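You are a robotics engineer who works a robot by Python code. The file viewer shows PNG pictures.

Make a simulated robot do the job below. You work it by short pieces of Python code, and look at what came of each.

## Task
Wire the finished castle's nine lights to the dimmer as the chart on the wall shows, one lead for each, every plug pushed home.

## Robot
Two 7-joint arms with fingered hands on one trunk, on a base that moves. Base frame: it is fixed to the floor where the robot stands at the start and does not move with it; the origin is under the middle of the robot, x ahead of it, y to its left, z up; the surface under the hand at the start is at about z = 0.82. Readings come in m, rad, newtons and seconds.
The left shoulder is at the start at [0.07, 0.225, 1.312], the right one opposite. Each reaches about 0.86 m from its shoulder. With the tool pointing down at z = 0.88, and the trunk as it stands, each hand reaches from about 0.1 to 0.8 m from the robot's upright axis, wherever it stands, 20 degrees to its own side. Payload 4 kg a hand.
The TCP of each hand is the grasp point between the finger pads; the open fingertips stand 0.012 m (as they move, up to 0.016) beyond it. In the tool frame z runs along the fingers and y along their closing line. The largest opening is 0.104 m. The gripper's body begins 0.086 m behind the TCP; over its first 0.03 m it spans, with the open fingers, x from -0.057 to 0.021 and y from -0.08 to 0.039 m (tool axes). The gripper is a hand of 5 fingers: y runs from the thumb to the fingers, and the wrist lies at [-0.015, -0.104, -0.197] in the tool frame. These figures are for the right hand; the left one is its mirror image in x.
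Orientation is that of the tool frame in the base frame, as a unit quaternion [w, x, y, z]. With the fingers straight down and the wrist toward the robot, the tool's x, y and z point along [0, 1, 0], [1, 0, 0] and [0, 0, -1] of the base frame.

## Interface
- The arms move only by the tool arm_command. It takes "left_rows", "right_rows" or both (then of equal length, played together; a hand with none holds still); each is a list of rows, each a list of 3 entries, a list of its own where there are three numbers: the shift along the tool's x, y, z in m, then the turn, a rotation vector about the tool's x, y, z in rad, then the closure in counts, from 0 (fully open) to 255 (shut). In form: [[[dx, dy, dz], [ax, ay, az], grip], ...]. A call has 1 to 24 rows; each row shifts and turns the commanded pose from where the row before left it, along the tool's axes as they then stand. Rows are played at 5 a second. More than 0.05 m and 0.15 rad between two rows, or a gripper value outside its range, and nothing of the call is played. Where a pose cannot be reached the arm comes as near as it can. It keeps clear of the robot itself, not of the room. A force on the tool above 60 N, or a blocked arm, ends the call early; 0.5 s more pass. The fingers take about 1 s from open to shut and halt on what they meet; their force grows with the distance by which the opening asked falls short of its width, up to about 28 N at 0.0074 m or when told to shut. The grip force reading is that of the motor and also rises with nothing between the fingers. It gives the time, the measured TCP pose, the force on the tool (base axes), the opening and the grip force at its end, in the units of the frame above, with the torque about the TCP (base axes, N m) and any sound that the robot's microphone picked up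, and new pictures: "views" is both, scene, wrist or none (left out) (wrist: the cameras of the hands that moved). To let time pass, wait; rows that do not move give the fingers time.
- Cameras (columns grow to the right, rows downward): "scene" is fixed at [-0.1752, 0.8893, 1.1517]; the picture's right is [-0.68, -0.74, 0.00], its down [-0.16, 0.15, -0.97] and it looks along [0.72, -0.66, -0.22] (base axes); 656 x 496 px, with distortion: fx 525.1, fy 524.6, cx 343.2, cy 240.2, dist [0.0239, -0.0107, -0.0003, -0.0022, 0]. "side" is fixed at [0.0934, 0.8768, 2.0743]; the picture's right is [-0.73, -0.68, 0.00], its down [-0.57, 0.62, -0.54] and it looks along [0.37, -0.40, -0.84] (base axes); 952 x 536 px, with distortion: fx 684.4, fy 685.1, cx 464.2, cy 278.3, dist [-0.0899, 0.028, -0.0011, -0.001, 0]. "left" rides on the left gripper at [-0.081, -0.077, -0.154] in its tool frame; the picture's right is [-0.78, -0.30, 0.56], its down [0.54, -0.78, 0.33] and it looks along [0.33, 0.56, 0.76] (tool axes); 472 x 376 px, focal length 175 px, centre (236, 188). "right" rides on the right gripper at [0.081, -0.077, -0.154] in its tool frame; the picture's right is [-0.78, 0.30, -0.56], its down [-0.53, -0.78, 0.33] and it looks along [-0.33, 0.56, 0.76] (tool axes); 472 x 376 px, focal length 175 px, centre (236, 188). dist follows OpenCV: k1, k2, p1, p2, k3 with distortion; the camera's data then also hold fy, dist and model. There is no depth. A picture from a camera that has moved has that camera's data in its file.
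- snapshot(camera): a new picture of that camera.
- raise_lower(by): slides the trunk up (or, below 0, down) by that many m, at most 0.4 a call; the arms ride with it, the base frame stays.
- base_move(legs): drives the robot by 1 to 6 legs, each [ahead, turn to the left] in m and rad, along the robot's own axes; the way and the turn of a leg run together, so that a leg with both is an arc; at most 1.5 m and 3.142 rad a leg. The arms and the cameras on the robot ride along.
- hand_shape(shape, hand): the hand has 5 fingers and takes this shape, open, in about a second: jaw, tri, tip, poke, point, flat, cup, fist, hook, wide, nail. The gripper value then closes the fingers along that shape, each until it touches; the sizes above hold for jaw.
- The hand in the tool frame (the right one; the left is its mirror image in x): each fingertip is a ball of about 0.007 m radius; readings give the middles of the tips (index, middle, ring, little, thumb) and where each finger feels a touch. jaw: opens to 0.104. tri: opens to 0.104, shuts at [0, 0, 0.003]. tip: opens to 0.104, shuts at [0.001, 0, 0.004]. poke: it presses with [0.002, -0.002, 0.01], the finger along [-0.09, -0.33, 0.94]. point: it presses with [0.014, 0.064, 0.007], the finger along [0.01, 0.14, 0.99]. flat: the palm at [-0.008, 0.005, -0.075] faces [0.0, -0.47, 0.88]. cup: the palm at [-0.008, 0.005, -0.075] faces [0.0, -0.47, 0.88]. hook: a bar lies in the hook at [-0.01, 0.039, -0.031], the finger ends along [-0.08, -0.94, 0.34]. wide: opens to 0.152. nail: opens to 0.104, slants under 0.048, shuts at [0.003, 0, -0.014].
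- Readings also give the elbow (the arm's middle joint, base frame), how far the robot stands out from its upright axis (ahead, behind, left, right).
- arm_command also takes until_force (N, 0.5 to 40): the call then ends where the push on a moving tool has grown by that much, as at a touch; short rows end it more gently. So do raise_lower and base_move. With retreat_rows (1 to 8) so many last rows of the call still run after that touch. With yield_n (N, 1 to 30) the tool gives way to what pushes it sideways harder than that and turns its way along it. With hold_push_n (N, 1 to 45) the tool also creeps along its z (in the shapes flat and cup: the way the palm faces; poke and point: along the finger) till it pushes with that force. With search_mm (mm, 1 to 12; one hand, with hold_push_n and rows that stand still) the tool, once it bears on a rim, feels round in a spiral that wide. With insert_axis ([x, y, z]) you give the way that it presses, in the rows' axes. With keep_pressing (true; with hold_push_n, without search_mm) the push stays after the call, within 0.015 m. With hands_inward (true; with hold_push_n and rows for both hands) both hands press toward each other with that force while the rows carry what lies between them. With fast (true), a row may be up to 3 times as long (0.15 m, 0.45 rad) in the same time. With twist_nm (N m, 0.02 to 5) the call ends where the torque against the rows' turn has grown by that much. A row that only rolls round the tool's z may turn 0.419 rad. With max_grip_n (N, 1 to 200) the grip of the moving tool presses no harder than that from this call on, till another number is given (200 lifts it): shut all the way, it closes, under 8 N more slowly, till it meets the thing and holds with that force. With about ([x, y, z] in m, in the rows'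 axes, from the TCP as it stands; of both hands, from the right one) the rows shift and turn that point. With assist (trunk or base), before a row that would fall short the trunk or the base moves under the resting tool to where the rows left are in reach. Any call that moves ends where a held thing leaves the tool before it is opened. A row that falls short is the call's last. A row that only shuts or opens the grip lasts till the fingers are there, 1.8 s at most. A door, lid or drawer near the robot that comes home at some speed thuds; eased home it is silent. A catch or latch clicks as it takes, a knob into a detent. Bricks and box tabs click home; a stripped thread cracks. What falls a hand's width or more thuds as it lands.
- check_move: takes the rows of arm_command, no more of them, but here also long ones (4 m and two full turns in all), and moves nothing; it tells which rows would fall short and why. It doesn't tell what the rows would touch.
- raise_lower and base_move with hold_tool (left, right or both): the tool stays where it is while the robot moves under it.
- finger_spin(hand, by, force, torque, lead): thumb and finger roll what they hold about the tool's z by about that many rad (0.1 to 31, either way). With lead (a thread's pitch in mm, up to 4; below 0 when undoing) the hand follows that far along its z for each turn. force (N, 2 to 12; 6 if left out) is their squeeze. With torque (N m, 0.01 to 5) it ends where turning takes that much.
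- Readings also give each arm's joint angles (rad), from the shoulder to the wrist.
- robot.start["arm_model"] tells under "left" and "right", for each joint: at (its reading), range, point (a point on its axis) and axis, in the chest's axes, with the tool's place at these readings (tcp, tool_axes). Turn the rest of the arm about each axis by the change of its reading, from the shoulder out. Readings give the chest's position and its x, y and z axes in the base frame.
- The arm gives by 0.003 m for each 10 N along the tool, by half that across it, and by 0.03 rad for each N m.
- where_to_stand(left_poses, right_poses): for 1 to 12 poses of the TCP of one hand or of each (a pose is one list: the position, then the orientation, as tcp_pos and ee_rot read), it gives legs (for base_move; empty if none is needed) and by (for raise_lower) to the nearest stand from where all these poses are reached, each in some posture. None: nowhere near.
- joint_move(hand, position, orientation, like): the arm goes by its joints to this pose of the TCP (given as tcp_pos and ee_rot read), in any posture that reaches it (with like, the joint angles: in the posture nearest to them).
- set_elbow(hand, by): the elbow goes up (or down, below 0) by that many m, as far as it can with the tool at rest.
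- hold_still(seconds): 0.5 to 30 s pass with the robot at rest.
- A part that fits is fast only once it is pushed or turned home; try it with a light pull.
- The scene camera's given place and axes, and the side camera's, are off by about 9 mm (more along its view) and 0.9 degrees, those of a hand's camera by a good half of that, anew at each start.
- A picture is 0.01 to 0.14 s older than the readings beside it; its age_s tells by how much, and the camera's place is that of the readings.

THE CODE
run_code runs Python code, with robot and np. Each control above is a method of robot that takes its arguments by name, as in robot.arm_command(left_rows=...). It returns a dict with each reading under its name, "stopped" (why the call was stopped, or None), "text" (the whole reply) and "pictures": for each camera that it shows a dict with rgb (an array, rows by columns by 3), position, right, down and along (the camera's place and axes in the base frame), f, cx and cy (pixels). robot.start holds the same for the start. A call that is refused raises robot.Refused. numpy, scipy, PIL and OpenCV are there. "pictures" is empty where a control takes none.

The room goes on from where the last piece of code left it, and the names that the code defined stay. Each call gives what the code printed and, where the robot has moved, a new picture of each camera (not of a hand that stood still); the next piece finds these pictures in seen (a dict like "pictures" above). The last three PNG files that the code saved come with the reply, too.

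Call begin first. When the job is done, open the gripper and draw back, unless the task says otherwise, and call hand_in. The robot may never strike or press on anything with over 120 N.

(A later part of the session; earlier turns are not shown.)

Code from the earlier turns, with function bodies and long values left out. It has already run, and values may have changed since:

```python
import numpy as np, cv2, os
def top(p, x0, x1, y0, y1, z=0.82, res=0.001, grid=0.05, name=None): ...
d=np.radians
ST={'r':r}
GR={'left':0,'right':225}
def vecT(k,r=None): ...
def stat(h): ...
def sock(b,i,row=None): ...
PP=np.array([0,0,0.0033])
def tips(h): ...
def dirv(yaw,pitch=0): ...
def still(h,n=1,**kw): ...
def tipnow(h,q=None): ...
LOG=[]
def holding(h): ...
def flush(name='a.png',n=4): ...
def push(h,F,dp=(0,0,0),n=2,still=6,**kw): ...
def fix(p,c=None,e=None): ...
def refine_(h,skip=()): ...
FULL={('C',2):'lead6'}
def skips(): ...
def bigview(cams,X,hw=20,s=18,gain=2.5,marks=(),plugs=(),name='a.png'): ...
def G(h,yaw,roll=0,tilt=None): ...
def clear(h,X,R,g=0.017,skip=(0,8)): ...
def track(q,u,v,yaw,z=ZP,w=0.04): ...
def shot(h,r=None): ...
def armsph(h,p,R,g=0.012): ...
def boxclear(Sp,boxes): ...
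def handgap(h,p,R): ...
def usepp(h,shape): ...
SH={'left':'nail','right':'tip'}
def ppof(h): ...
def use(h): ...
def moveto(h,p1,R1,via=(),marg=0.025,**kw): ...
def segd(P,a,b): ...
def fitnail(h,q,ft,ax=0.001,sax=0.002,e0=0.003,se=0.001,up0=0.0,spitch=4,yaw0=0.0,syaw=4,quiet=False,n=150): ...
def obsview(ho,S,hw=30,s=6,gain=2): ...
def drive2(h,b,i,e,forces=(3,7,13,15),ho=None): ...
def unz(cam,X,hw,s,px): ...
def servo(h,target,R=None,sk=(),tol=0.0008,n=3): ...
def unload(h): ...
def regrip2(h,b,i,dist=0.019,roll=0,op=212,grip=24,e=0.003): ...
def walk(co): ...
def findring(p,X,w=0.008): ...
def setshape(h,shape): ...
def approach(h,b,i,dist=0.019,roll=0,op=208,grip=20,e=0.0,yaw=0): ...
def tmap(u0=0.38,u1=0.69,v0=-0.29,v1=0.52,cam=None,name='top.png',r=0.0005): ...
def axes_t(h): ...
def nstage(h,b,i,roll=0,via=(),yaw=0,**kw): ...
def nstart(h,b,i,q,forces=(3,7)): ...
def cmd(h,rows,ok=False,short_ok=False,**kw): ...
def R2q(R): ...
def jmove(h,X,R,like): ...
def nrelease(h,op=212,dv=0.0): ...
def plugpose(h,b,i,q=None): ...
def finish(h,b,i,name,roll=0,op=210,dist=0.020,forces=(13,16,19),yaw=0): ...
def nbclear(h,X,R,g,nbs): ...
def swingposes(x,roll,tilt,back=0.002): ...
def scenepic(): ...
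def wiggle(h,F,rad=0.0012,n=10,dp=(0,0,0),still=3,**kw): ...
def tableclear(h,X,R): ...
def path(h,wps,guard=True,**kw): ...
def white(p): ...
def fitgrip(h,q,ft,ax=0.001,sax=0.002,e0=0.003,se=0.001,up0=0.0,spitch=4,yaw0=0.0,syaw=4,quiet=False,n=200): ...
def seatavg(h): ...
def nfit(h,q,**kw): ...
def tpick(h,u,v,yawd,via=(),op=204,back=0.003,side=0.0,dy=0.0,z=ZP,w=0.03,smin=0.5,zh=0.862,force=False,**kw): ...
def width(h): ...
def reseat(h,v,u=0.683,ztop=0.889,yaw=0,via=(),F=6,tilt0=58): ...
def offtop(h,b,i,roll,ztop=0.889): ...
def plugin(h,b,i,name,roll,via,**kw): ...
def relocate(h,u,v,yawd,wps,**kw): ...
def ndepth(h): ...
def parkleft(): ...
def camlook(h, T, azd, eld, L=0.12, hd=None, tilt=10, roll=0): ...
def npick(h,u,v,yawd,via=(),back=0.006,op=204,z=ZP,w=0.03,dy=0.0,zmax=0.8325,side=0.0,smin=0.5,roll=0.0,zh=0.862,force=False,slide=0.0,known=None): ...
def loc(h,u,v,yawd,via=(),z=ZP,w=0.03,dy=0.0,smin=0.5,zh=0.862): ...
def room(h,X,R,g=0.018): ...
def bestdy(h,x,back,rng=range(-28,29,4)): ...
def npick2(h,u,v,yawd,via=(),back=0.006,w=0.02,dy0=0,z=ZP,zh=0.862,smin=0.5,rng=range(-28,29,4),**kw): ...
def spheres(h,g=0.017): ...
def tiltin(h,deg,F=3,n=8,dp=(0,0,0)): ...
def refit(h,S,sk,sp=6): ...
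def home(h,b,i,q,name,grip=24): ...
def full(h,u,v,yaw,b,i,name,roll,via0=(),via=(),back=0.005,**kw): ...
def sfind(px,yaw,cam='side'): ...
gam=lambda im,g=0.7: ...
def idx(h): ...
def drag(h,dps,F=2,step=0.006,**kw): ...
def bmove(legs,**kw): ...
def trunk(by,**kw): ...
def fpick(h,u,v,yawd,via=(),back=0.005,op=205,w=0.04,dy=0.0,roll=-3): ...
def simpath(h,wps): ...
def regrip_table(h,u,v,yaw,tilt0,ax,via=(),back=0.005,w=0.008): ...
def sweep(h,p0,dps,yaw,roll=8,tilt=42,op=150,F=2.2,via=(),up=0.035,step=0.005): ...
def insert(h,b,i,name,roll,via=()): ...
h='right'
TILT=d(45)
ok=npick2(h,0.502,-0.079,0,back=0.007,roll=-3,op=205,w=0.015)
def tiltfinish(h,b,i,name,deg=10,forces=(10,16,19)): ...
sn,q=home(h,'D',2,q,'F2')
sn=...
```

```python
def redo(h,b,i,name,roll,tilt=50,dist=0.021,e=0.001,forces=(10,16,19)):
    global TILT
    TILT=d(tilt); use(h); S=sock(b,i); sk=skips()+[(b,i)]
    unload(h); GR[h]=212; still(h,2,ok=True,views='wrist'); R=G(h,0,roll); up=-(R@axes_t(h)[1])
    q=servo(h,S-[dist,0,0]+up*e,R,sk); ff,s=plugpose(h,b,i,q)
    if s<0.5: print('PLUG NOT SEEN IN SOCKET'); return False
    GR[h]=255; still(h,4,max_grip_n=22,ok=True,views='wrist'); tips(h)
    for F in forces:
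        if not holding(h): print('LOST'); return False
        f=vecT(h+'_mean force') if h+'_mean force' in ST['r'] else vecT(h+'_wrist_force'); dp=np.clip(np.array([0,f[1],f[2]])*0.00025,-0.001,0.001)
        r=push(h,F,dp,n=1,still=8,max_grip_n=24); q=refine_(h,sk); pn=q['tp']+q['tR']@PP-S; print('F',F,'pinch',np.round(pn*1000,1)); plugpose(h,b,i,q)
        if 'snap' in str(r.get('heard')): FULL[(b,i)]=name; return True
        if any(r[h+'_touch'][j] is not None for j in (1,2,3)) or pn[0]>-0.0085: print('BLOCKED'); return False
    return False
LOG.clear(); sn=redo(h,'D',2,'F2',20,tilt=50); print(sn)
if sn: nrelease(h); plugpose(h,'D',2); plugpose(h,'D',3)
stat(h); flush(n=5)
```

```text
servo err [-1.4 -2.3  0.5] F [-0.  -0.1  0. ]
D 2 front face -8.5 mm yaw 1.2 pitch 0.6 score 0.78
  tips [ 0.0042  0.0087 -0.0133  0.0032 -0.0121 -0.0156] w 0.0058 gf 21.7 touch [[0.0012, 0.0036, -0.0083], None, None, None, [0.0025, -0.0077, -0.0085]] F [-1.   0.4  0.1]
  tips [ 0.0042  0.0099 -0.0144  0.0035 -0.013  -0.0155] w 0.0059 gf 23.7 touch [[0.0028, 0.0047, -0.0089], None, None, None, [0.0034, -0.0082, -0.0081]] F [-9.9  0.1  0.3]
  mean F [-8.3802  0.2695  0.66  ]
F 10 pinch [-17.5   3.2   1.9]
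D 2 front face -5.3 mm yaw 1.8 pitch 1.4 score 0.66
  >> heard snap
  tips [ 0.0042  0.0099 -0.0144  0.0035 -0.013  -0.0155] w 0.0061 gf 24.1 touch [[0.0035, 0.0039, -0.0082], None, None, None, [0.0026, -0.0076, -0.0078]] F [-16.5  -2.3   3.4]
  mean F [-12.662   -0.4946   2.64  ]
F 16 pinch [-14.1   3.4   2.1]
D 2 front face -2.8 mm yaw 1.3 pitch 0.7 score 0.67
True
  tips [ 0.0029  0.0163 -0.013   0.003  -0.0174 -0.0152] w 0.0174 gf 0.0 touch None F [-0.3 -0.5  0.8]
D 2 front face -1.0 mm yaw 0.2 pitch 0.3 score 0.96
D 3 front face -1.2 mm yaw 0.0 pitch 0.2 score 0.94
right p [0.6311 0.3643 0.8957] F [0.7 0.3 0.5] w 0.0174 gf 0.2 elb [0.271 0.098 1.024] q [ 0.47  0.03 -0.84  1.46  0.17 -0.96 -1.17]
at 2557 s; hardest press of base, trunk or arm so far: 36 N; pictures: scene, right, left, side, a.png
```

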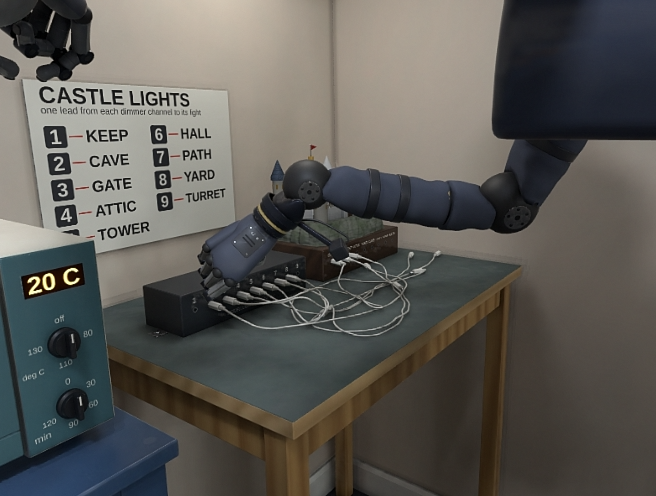

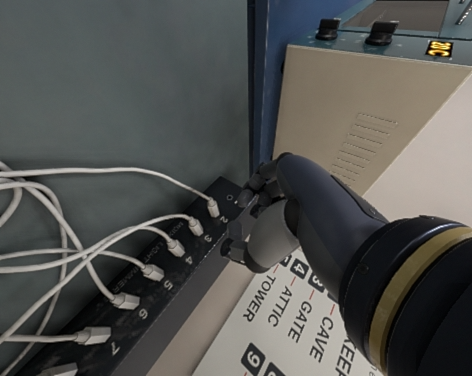

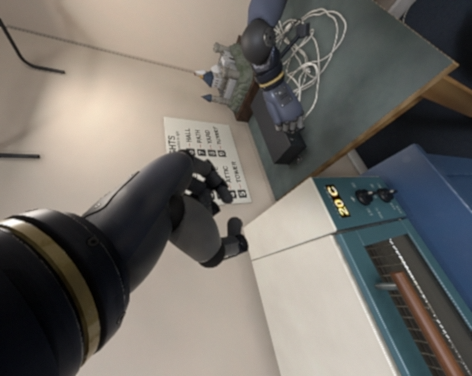

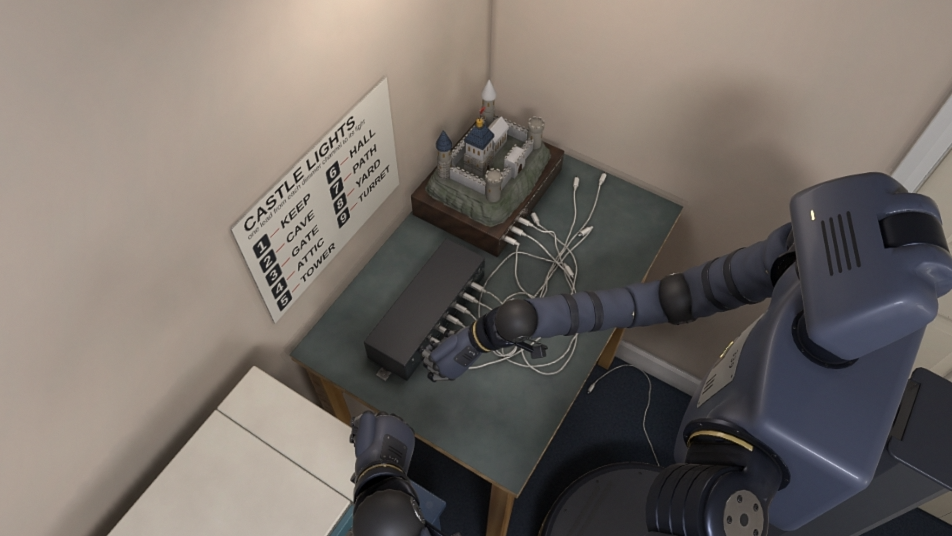

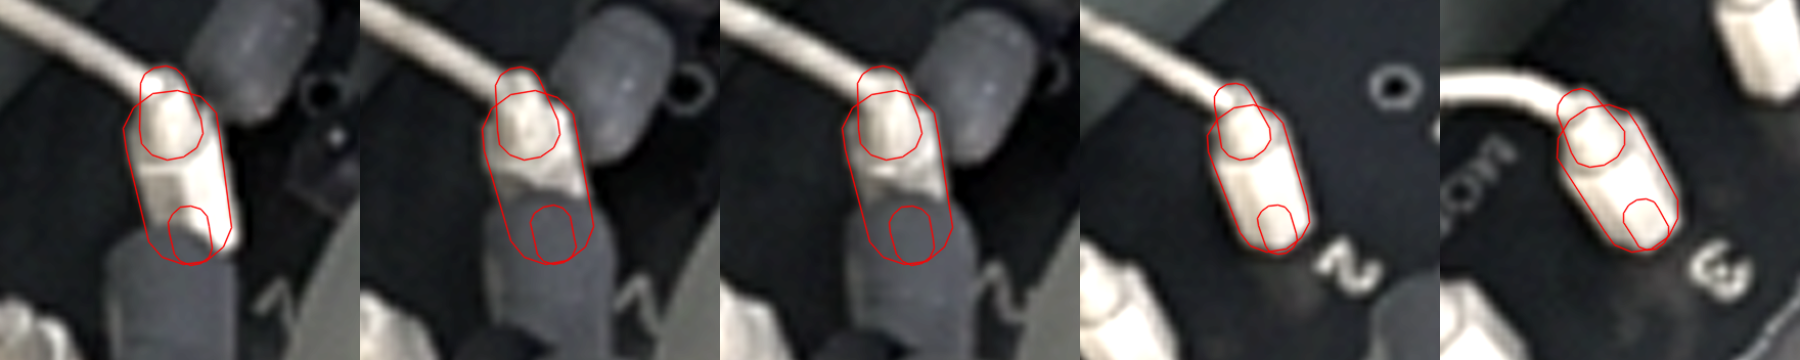

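```python
h='right'; TILT=d(37); GR[h]=205
path(h,[((0.58,0.30,0.92),G(h,0,15,30),0.03),((0.60,0.24,0.895),G(h,0,25,10),0.03)],tail=1,views='wrist'); stat(h); q=fix(shot(h)); print(q['position'])
top(q,0.45,0.64,0.12,0.32,z=0.828,res=0.00022,grid=0.02,name='a.png')
path(h,[((0.58,0.1,0.93),G(h,-30,10,25),0.04),((0.59,-0.13,0.905),G(h,-50,5,20),0.04)],tail=1,views='wrist'); stat(h); q=fix(shot(h))
top(q,0.44,0.68,-0.30,0.06,z=0.825,res=0.0004,grid=0.02,name='b.png')
```

```text
right p [0.6048 0.2348 0.8849] F [-0.9 -0.2 -0.1] w 0.0192 gf 0.1 elb [0.333 0.05  1.072] q [ 0.7   0.16 -0.77  1.3   0.67 -1.5  -1.03]
[0.4999 0.2202 1.0501]
right p [ 0.5952 -0.1344  0.8934] F [ 0.4  0.  -0.5] w 0.0192 gf 0.2 elb [ 0.183 -0.124  1.084] q [ 0.28  0.74 -0.15  1.44  0.94 -1.02 -0.91]
at 2568 s; hardest press of base, trunk or arm so far: 36 N; pictures: scene, right, side, a.png, b.png
```

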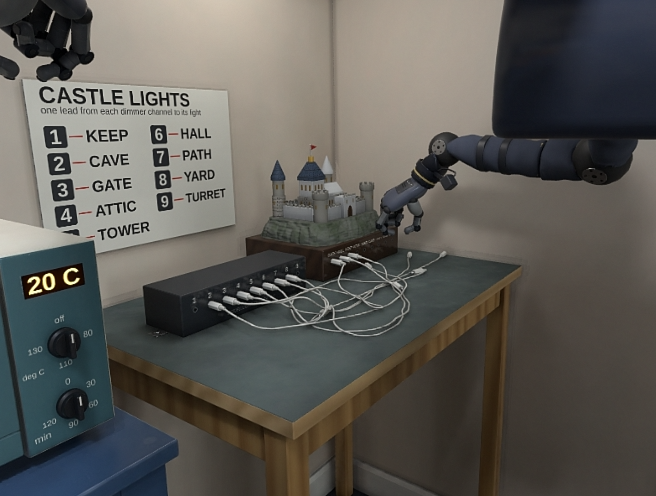

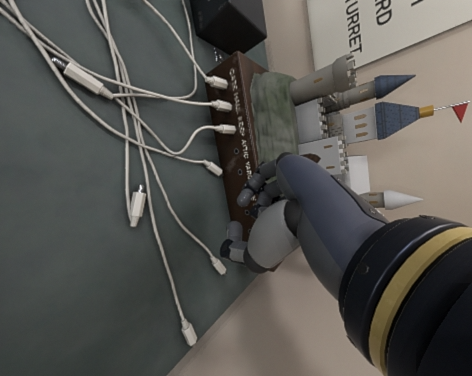

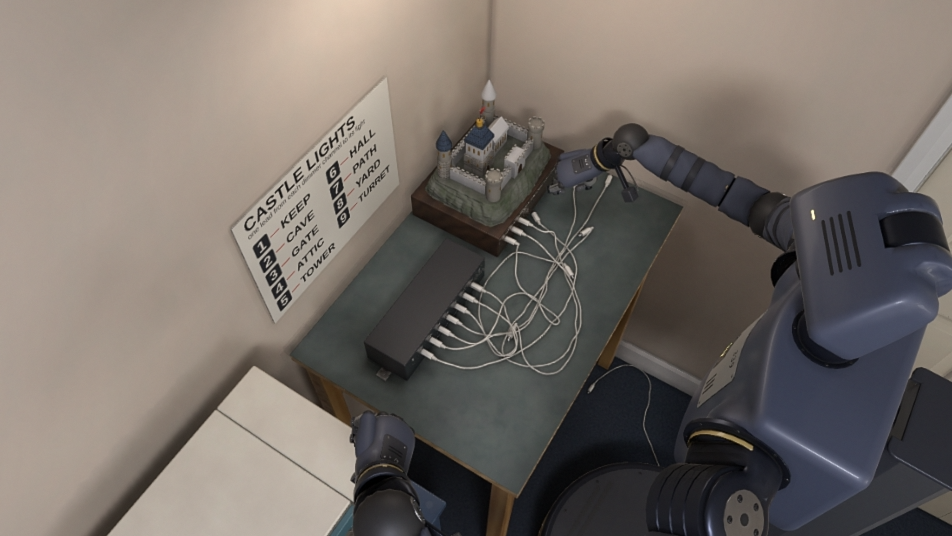

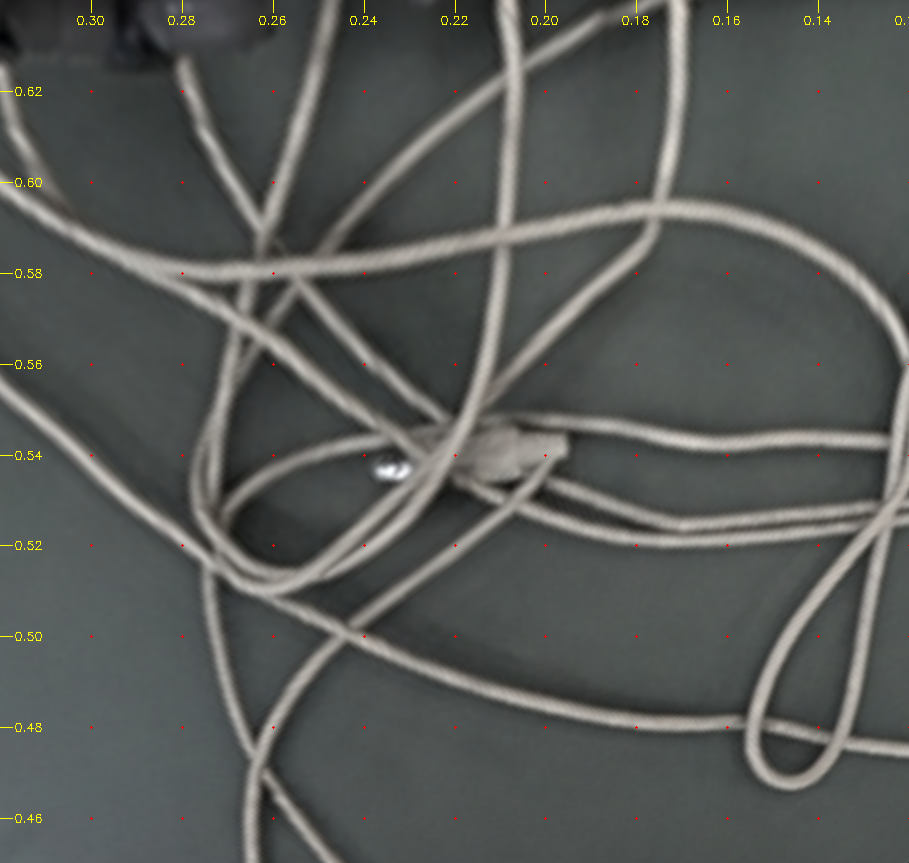

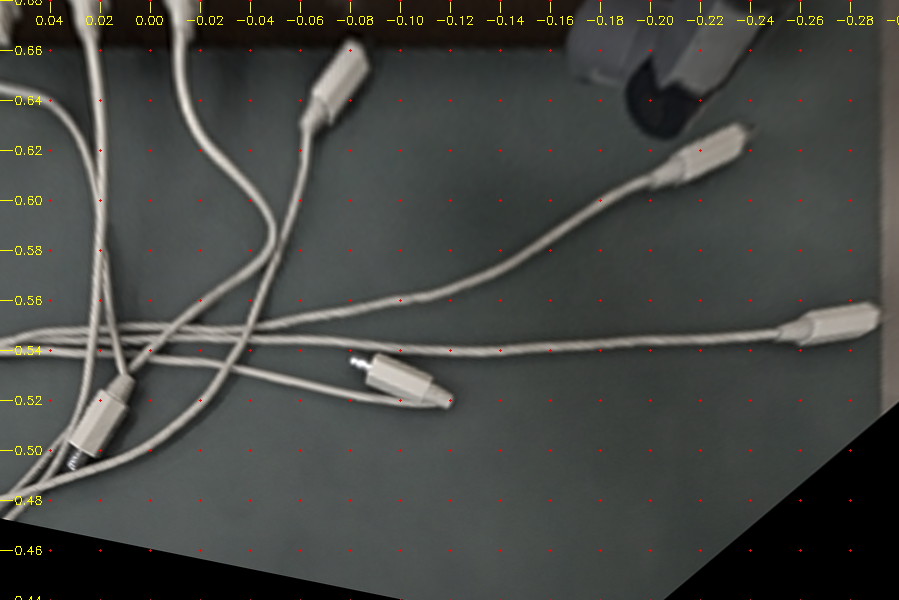

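```python
x,s=track(q,0.647,-0.075,d(-35),w=0.01); print(x[:2],np.degrees(x[2]),s)
for sh,tl in (('nail',37),('nail',48),('tip',50)):
    SH[h]=sh; use(h); o=[]
    for yw in (-35,-25,-15,-5,5):
        X=np.r_[x[:2],0.8284]-dirv(x[2])*0.008; R=G(h,yw,-3,tl); o.append('%d: %.1f/%.1f'%(yw,clear(h,X,R,0.018)[0]*1000,min(nbclear(h,X,R,0.018,[('C',3)])[0],nbclear(h,X+[-0.003,0,0.012],R,0.018,[('C',3)])[0])))
    print(sh,tl,o)
SH[h]='nail'; use(h)
```

```text
[ 0.6461 -0.0757] -37.058508902030106 0.9520438729883146
nail 37 ['-35: -9.0/-12.8', '-25: -9.0/-11.8', '-15: -9.0/-11.2', '-5: -7.3/-5.1', '5: -2.9/-0.9']
nail 48 ['-35: -8.3/-11.6', '-25: -4.3/-9.5', '-15: -0.5/-8.8', '-5: 3.6/-2.8', '5: 8.0/0.7']
tip 50 ['-35: 3.0/-8.0', '-25: 5.7/-5.5', '-15: 8.6/-3.0', '-5: 11.7/2.8', '5: 12.0/9.5']
at 2568 s; hardest press of base, trunk or arm so far: 36 N; pictures: none, as the robot has not moved
```

```python
LOG.clear(); TILT=d(37)
q=sweep(h,(0.628,-0.049),[(0.0,-0.03),(-0.012,-0.035),(-0.015,-0.03)],8,roll=8,tilt=48,op=170,via=[((0.58,-0.11,0.905),G(h,-10,5,40),0.03)])
top(q,0.44,0.68,-0.30,0.06,z=0.825,res=0.0004,grid=0.02,name='b.png'); flush(); stat(h)
```

```text
thumb at [ 0.6344 -0.0975  0.8368] room (0.0167, 'castle', 9)
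STOPPED right stopped in row 5 (right hand): the force on the tool changed by as much as was asked; the commanded pose now lies on the row's line, as far along as the tool got
  index [ 0.6288 -0.0507  0.8266]
  tips [ 0.0024  0.0239 -0.0133  0.0022 -0.025  -0.0144] w 0.0332 gf 0.1 touch [[0.005, 0.0196, -0.0066], None, None, None, None] F [ 0.3 -0.1  2.3]
  index [ 0.6017 -0.1463  0.8285]
right p [ 0.614  -0.1672  0.8552] F [ 0.6 -0.3 -0.2] w 0.0342 gf 0.0 elb [ 0.33  -0.097  1.168] q [ 0.94  0.62 -0.29  0.12  1.47 -1.44 -2.82]
at 2588 s; hardest press of base, trunk or arm so far: 36 N; pictures: scene, right, side, b.png, a.png
```

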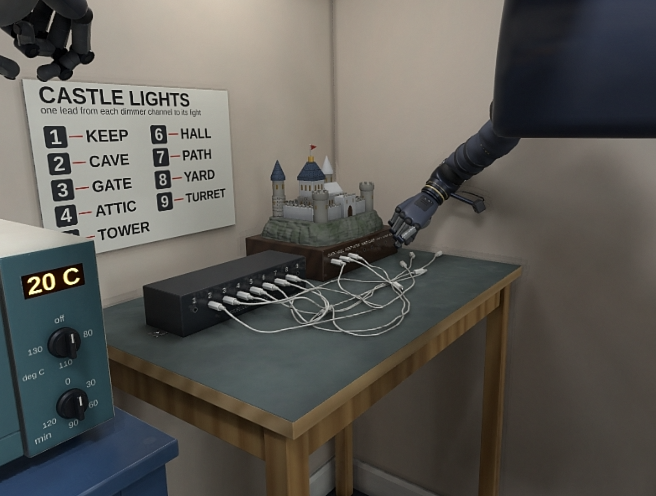

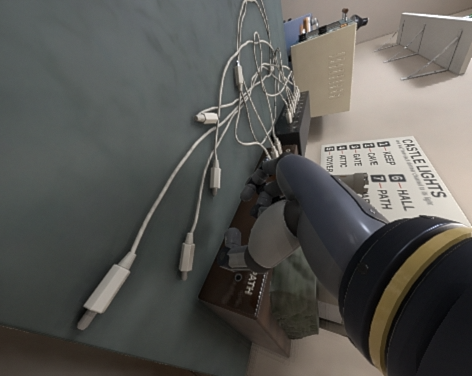

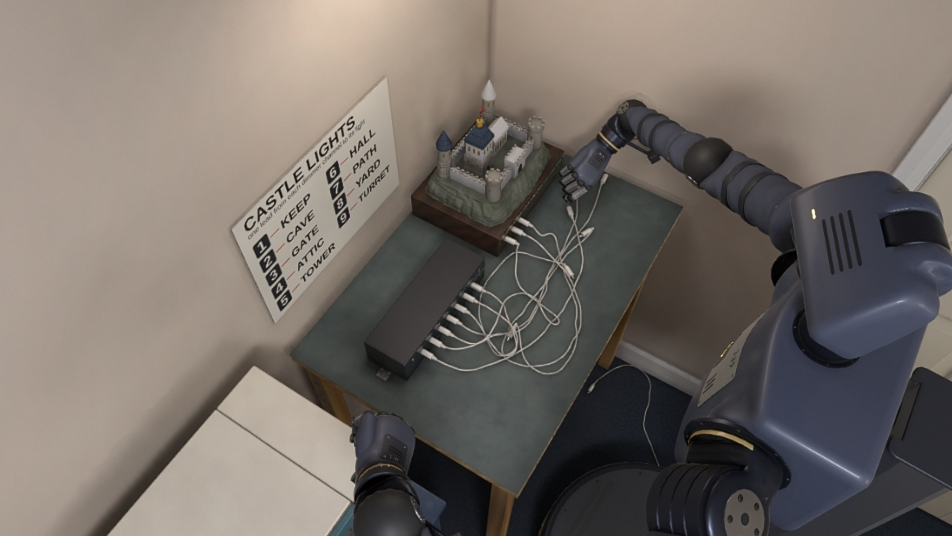

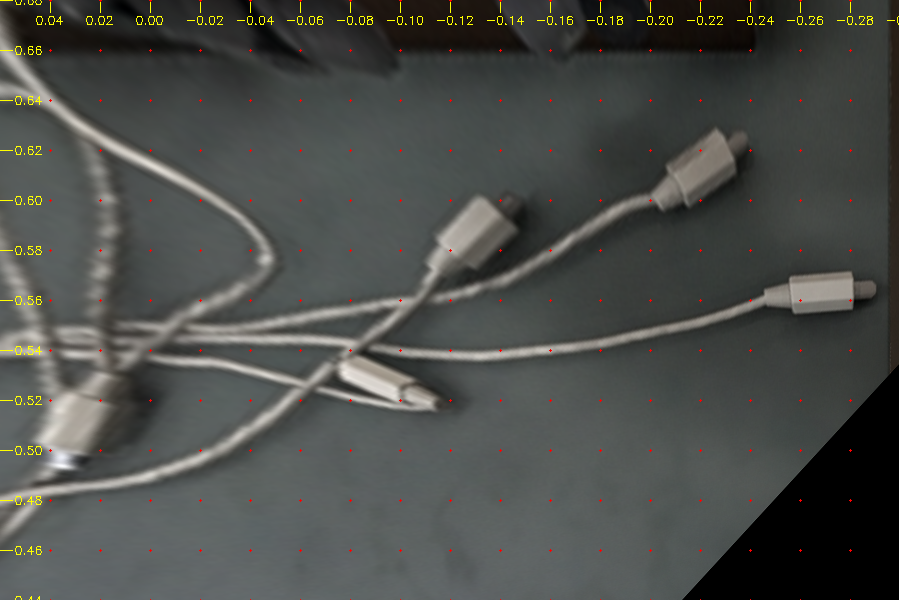

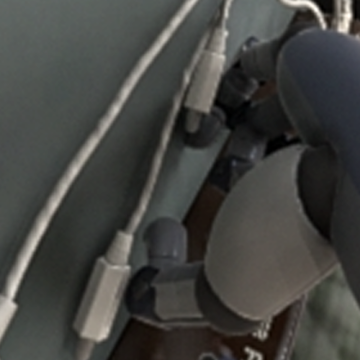

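```python
LOG.clear(); TILT=d(38); GR[h]=205
path(h,[((0.595,-0.17,0.875),G(h,-25,0,32),0.03)],tail=0); stat(h)
ok=npick2(h,0.613,-0.22,-50,back=0.006,roll=-3,op=205,w=0.02); print(ok); stat(h)
if ok and width(h)>0.005:
    print(insert(h,'C',4,'leadC',-20,via=[((0.585,-0.19,0.868),G(h,-45,-3),0.02),((0.57,-0.11,0.885),G(h,-20,-8),0.02),((0.595,-0.062,0.882),G(h,-3,-16),0.02)]))
stat(h); flush(n=5)
```

```text
right p [ 0.6049 -0.1746  0.8637] F [ 0.8 -0.9  0.1] w 0.0213 gf 0.0 elb [ 0.189 -0.122  1.085] q [ 0.3   0.73 -0.07  1.1   1.44 -0.98 -1.9 ]
t 2596.1 at [ 0.6115 -0.2194] -48.9 0.92
t 2597.7 at [ 0.6122 -0.2195] -48.0 0.93
  dy 0 room 11.7
STOPPED right stopped in row 6 (right hand): the force on the tool changed by as much as was asked; the commanded pose now lies on the row's line, as far along as the tool got
  touch [ 0.6077 -0.2142  0.8281]
  tips [ 0.0037  0.018  -0.0137  0.0022 -0.0192 -0.0154] w 0.0204 gf 0.0 touch [None, None, None, None, [0.0079, -0.0126, -0.008]] F [ 0.1 -0.5  2.9]
  tips [ 0.0039  0.01   -0.0141  0.0026 -0.013  -0.0165] w 0.0081 gf 6.4 touch [[0.003, 0.0044, -0.0092], None, None, None, [0.0017, -0.0072, -0.0111]] F [ 1.2 -1.3  2.7]
  z 0.8282 depth 0.00515
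  tips [ 0.0043  0.0102 -0.0137  0.0029 -0.0132 -0.0151] w 0.0068 gf 5.7 touch [[0.0029, 0.004, -0.0112], None, None, None, [0.0017, -0.0066, -0.0108]] F [-0.3 -0.7  0.1]
True
right p [ 0.6153 -0.2225  0.8287] F [-0.3 -0.7  0.1] w 0.0068 gf 5.7 elb [ 0.177 -0.103  1.063] q [ 0.23  0.65 -0.02  1.07  1.27 -0.58 -1.66]
  tips [ 0.0044  0.009  -0.0134  0.0029 -0.0132 -0.0151] w 0.0059 gf 5.0 touch [[0.0028, 0.0033, -0.01], None, None, None, [0.0027, -0.008, -0.0124]] F [0.  0.1 0.3]
rings [('C', 7)] shift mm [-0.1 -0.  -0.4] res 0.03
  nailfit: ax 6.3 e 1.9 yaw -0.1 noseup 3.9 score 23.6
t 2610.7 tip-sock [-10.5   0.1   2.3]
rings [('C', 6), ('C', 7)] shift mm [-0.1  0.7 -0.2] res 0.03
  nailfit: ax 6.1 e 2.1 yaw -0.6 noseup 4.6 score 25.1
t 2612.5 tip-sock [-3.3 -1.1 -0.7] axis [ 1.    -0.02   0.011]
  tips [ 0.0035  0.0091 -0.0128  0.0023 -0.0133 -0.015 ] w 0.0055 gf 5.4 touch [[0.0017, 0.0039, -0.0088], None, None, None, [0.0024, -0.0078, -0.0111]] F [ 0.7  0.1 -0.9]
  clear at home (0.0033, 'rock', 7)
  pre [-2.4 -1.1 -0.6]
  tips [ 0.0049  0.0088 -0.0125  0.0028 -0.0129 -0.015 ] w 0.0052 gf 10.2 touch [[0.0026, 0.004, -0.0092], None, None, None, [0.0007, -0.0075, -0.0094]] F [-1.9 -1.   0.5]
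  mean F [-1.4644 -0.3596 -0.15  ]
t 2616.8 F 3 rigid [ 1.7 -0.5  1.1] pinch [-25.8   1.4   3.6]
C 4 front face -8.3 mm yaw -0.5 pitch -0.0 score 0.61
  tips [ 0.0067  0.0081 -0.0126  0.0041 -0.0132 -0.0148] w 0.0045 gf 11.7 touch [[0.0062, 0.0035, -0.0101], None, None, None, [0.0018, -0.0073, -0.0088]] F [-4.7 -1.4 -0.3]
  mean F [-4.4618 -1.9108 -0.27  ]
t 2620.3 F 5 rigid [ 6.4 -0.8  0.4] pinch [-21.1   0.8   2.9]
C 4 front face -5.4 mm yaw 1.4 pitch 3.9 score 0.52
  tips [ 0.0045  0.0079 -0.0133  0.006  -0.0133 -0.0149] w 0.0037 gf 23.3 touch [[0.001, 0.004, -0.0084], None, None, None, [0.0042, -0.0073, -0.0091]] F [-7.   1.3  2.4]
  mean F [-8.0489  1.937   1.66  ]
t 2623.3 F 10 rigid [10.1  0.   1.2] pinch [-17.4   1.6   3.7]
C 4 front face -6.5 mm yaw 0.8 pitch 2.2 score 0.62
  >> heard snap
  !! right hand out of reach, approached as far as the arm can: row 5 (row 5: the arm is stretched; short by 0.0 m and 0.0 rad)
right p [ 0.6571 -0.0521  0.8557] F [-14.1   0.3   2. ] w 0.0037 gf 24.7 elb [ 0.337 -0.061  1.133] q [ 0.86  0.48 -0.2   0.17  1.69 -1.42 -2.63]
Traceback (most recent call last):
  File "code221", line 6, in insert
    sn,q=home(h,b,i,q,name); ST['q']=q
         ~~~~^^^^^^^^^^^^^^
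  File "code174", line 14, in home
    else: r=push(h,F,dp,n=1,still=8,max_grip_n=grip)
            ~~~~^^^^^^^^^^^^^^^^^^^^^^^^^^^^^^^^^^^^
  File "code53", line 5, in push
    r=cmd(h,rows,hold_push_n=F,insert_axis=ax,ok=True,views='wrist',**kw); tips(h)
  File "code129", line 6, in cmd
    if not short_ok: stat(h); raise Halt('fell short')
                              ^^^^^^^^^^^^^^^^^^^^^^^^
Halt: fell short
at 2626 s; hardest press of base, trunk or arm so far: 36 N; pictures: scene, right, side
```

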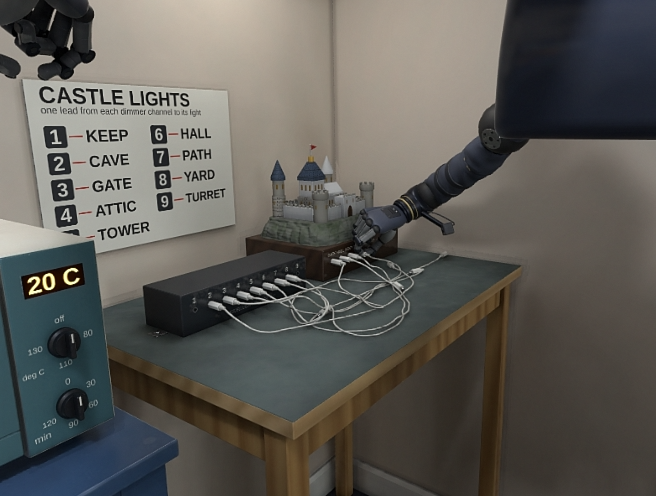

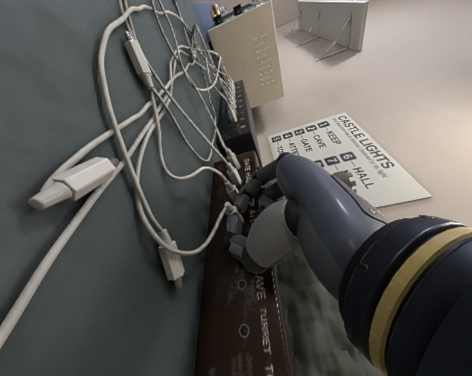

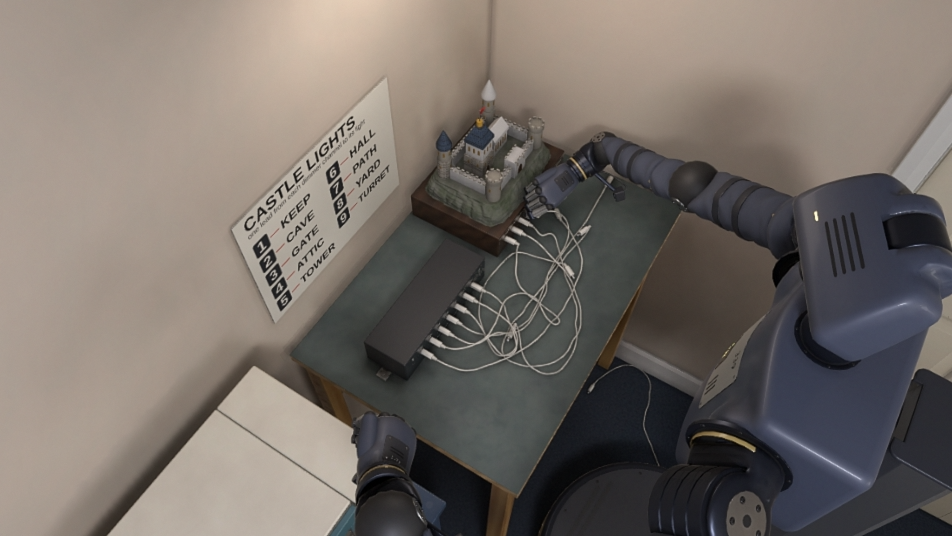

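```python
FULL[('C',4)]='leadC'; LOG.clear()
nrelease(h); q=refine_(h,skips())
for i in (4,3,2): plugpose(h,'C',i,q)
flush()
path(h,[((0.57,-0.10,0.915),G(h,-30,5,22),0.03)],tail=1,views='wrist'); stat(h); q=fix(shot(h))
top(q,0.44,0.68,-0.30,0.06,z=0.825,res=0.0004,grid=0.02,name='b.png')
```

```text
tips [ 0.0031  0.0154 -0.0127  0.0015 -0.0171 -0.0147] w 0.0178 gf 0.0 touch None F [ 0.1 -0.4  0. ]
C 4 front face 1.1 mm yaw 1.4 pitch 1.4 score 0.85
C 3 front face 0.2 mm yaw 0.9 pitch 0.7 score 0.90
C 2 front face -0.2 mm yaw 0.0 pitch -0.1 score 0.91
right p [ 0.5753 -0.1041  0.9022] F [-0.5 -1.5  0.1] w 0.0176 gf 0.0 elb [ 0.169 -0.155  1.11 ] q [ 0.25  0.88 -0.27  1.51  1.24 -1.   -1.23]
at 2640 s; hardest press of base, trunk or arm so far: 36 N; pictures: scene, right, side, a.png, b.png
```

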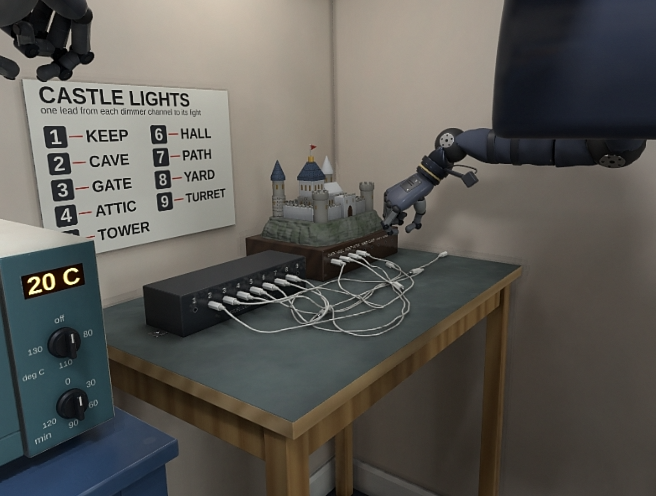

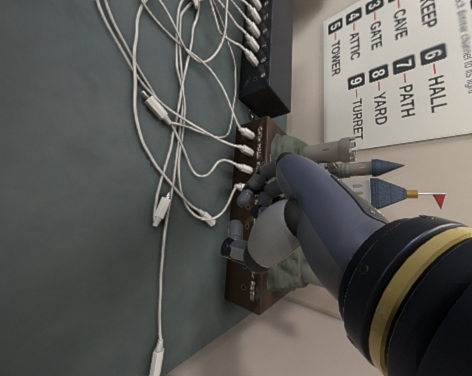

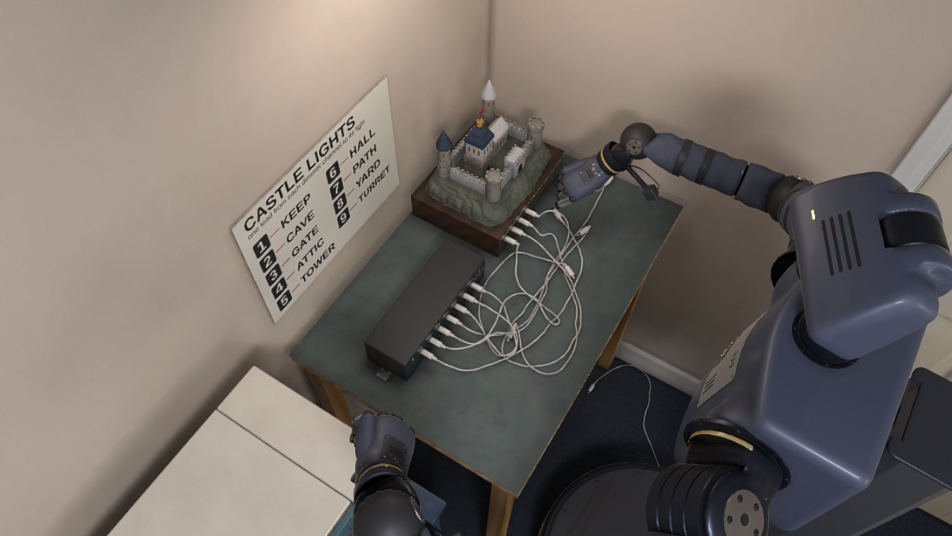

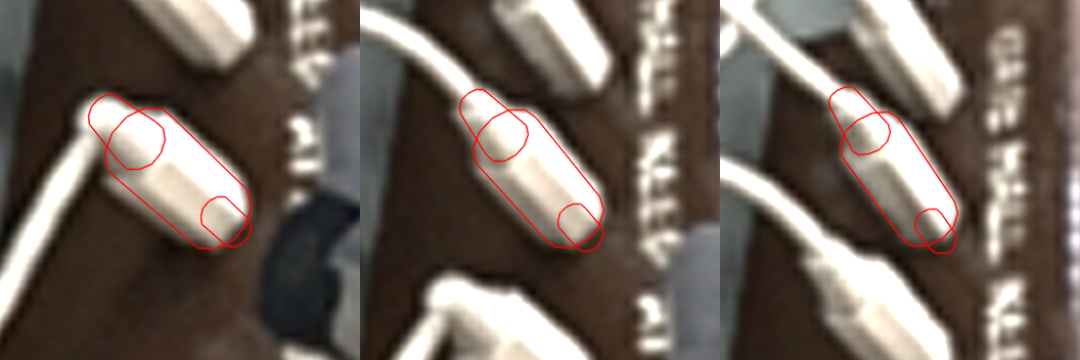

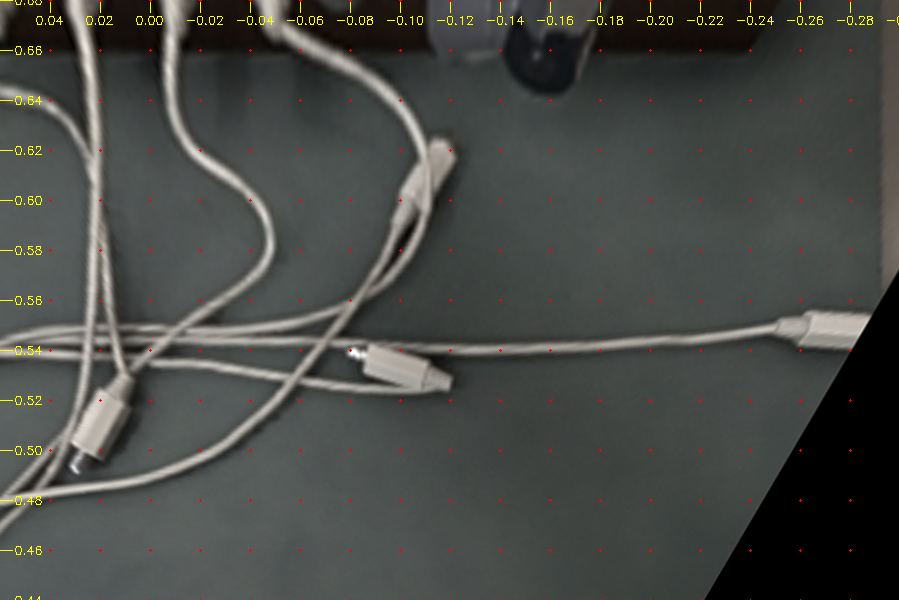

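```python
LOG.clear(); trunk(-0.04)
q=sweep(h,(0.517,-0.020),[(-0.04,-0.032),(-0.05,-0.025)],-15,roll=11,tilt=42,op=170)
q=sweep(h,(0.524,-0.142),[(0.06,0.0)],-20,roll=11,tilt=42,op=170,up=0.06)
path(h,[((0.56,-0.10,0.915),G(h,-30,5,22),0.03)],tail=1,views='wrist'); stat(h); q=fix(shot(h))
top(q,0.38,0.68,-0.30,0.06,z=0.825,res=0.0004,grid=0.02,name='b.png'); flush()
```

```text
chest z 1.272 None None
  thumb at [ 0.503  -0.0667  0.8393] room (0.1199, 'castle', 7)
STOPPED right stopped in row 5 (right hand): the force on the tool changed by as much as was asked; the commanded pose now lies on the row's line, as far along as the tool got
  index [ 0.5167 -0.0201  0.8266]
  tips [ 0.0027  0.0238 -0.0139  0.0027 -0.0254 -0.0147] w 0.0344 gf 0.1 touch [[0.0042, 0.0289, -0.0078], None, None, None, None] F [-0.4 -0.1  1.1]
  index [ 0.4286 -0.0728  0.828 ]
  thumb at [ 0.507  -0.1867  0.839 ] room (0.0675, 'wall', 14)
STOPPED right stopped in row 5 (right hand): the force on the tool changed by as much as was asked; the commanded pose now lies on the row's line, as far along as the tool got
  index [ 0.5226 -0.142   0.8264]
  tips [ 0.0022  0.0235 -0.0137  0.0022 -0.0253 -0.0147] w 0.0354 gf 0.1 touch [[0.0042, 0.0289, -0.008], None, None, None, None] F [ 0.1 -0.5  0.4]
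  index [ 0.5838 -0.1404  0.8273]
right p [ 0.5666 -0.1067  0.9047] F [ 0.7 -0.  -0.4] w 0.0341 gf 0.1 elb [ 0.163 -0.19   1.125] q [ 0.32  1.09 -0.44  1.61  1.38 -0.91 -1.12]
at 2673 s; hardest press of base, trunk or arm so far: 36 N; pictures: scene, right, left, side, b.png, a.png
```

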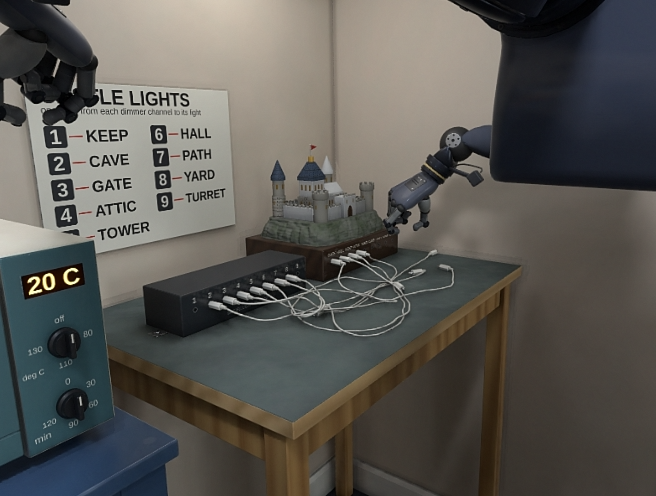

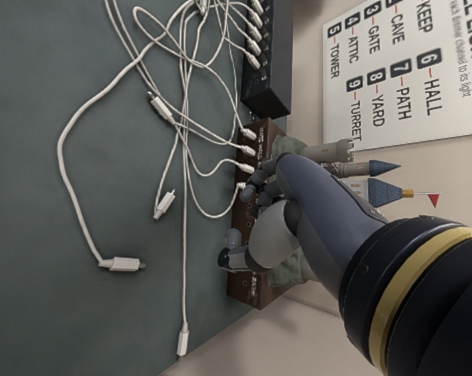

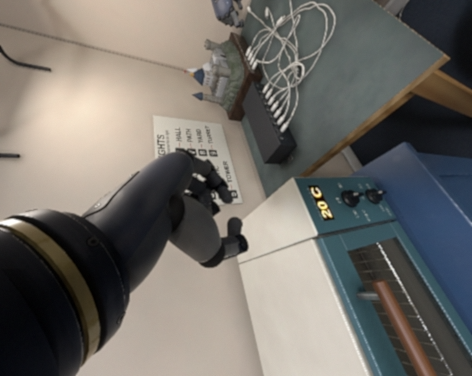

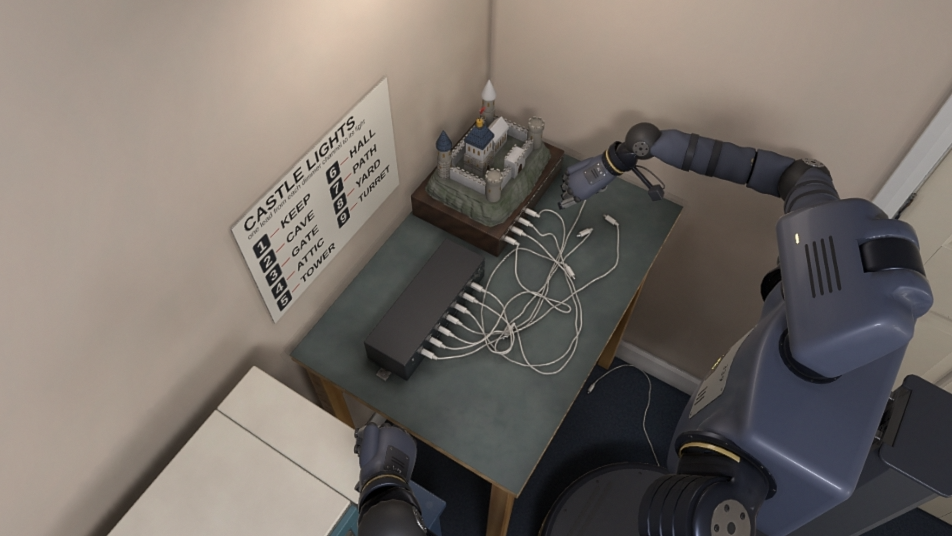

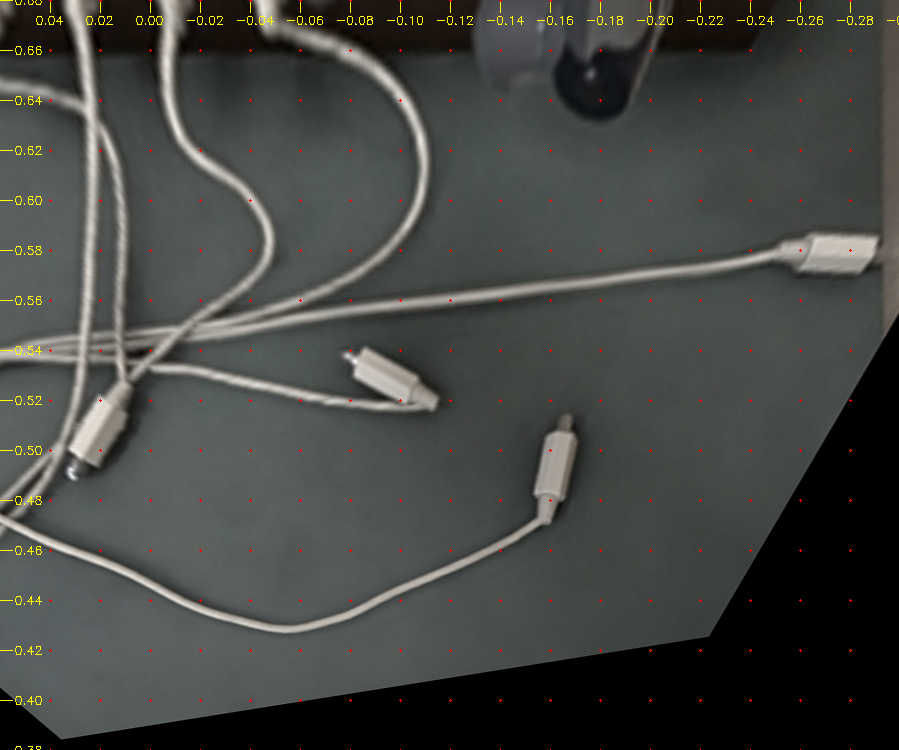

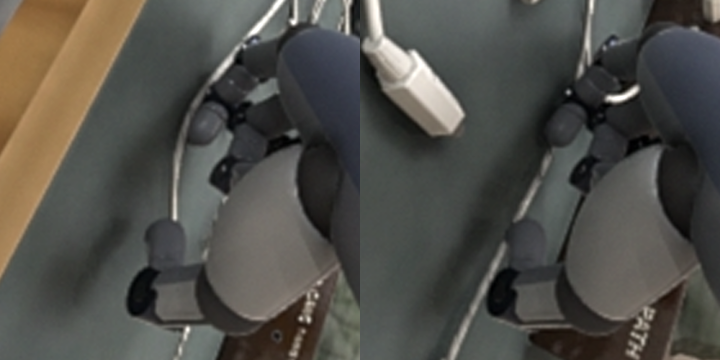

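```python
LOG.clear(); x,s=track(q,0.53,-0.094,d(58),w=0.012); print(x[:2],np.degrees(x[2]),s)
T0=x[:2]-dirv(x[2])[:2]*0.022
arc=[T0+r_*dirv(x[2]+d(a_))[:2] for r_,a_ in ((0.052,17),(0.041,12),(0.033,-5),(0.031,-35))]; print(np.round(arc,3))
q=sweep(h,arc[0],np.diff(arc,axis=0),-15,roll=12,tilt=42,op=150,step=0.004)
c=T0+dirv(d(5))[:2]*0.022; x,s=track(q,c[0],c[1],d(10),w=0.015); print(x[:2],np.degrees(x[2]),s)
top(q,0.44,0.64,-0.22,0.0,z=0.825,res=0.0003,grid=0.02,name='b.png'); flush()
```

```text
[ 0.5289 -0.0943] 60.69977235523356 0.8449597866472486
[[ 0.529 -0.063]
 [ 0.53  -0.074]
 [ 0.537 -0.086]
 [ 0.546 -0.1  ]]
  thumb at [ 0.5138 -0.1153  0.842 ] room (0.1083, 'castle', 7)
STOPPED right stopped in row 5 (right hand): the force on the tool changed by as much as was asked; the commanded pose now lies on the row's line, as far along as the tool got
  index [ 0.5295 -0.0638  0.8291]
  tips [ 0.0007  0.0278 -0.0148  0.0023 -0.0289 -0.0147] w 0.0425 gf 0.1 touch None F [-0.2 -0.6 -0.1]
  index [ 0.5457 -0.0994  0.8277]
[ 0.5453 -0.1216] 12.930065726366665 0.8195568743587902
at 2689 s; hardest press of base, trunk or arm so far: 36 N; pictures: scene, right, side, b.png, a.png
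```

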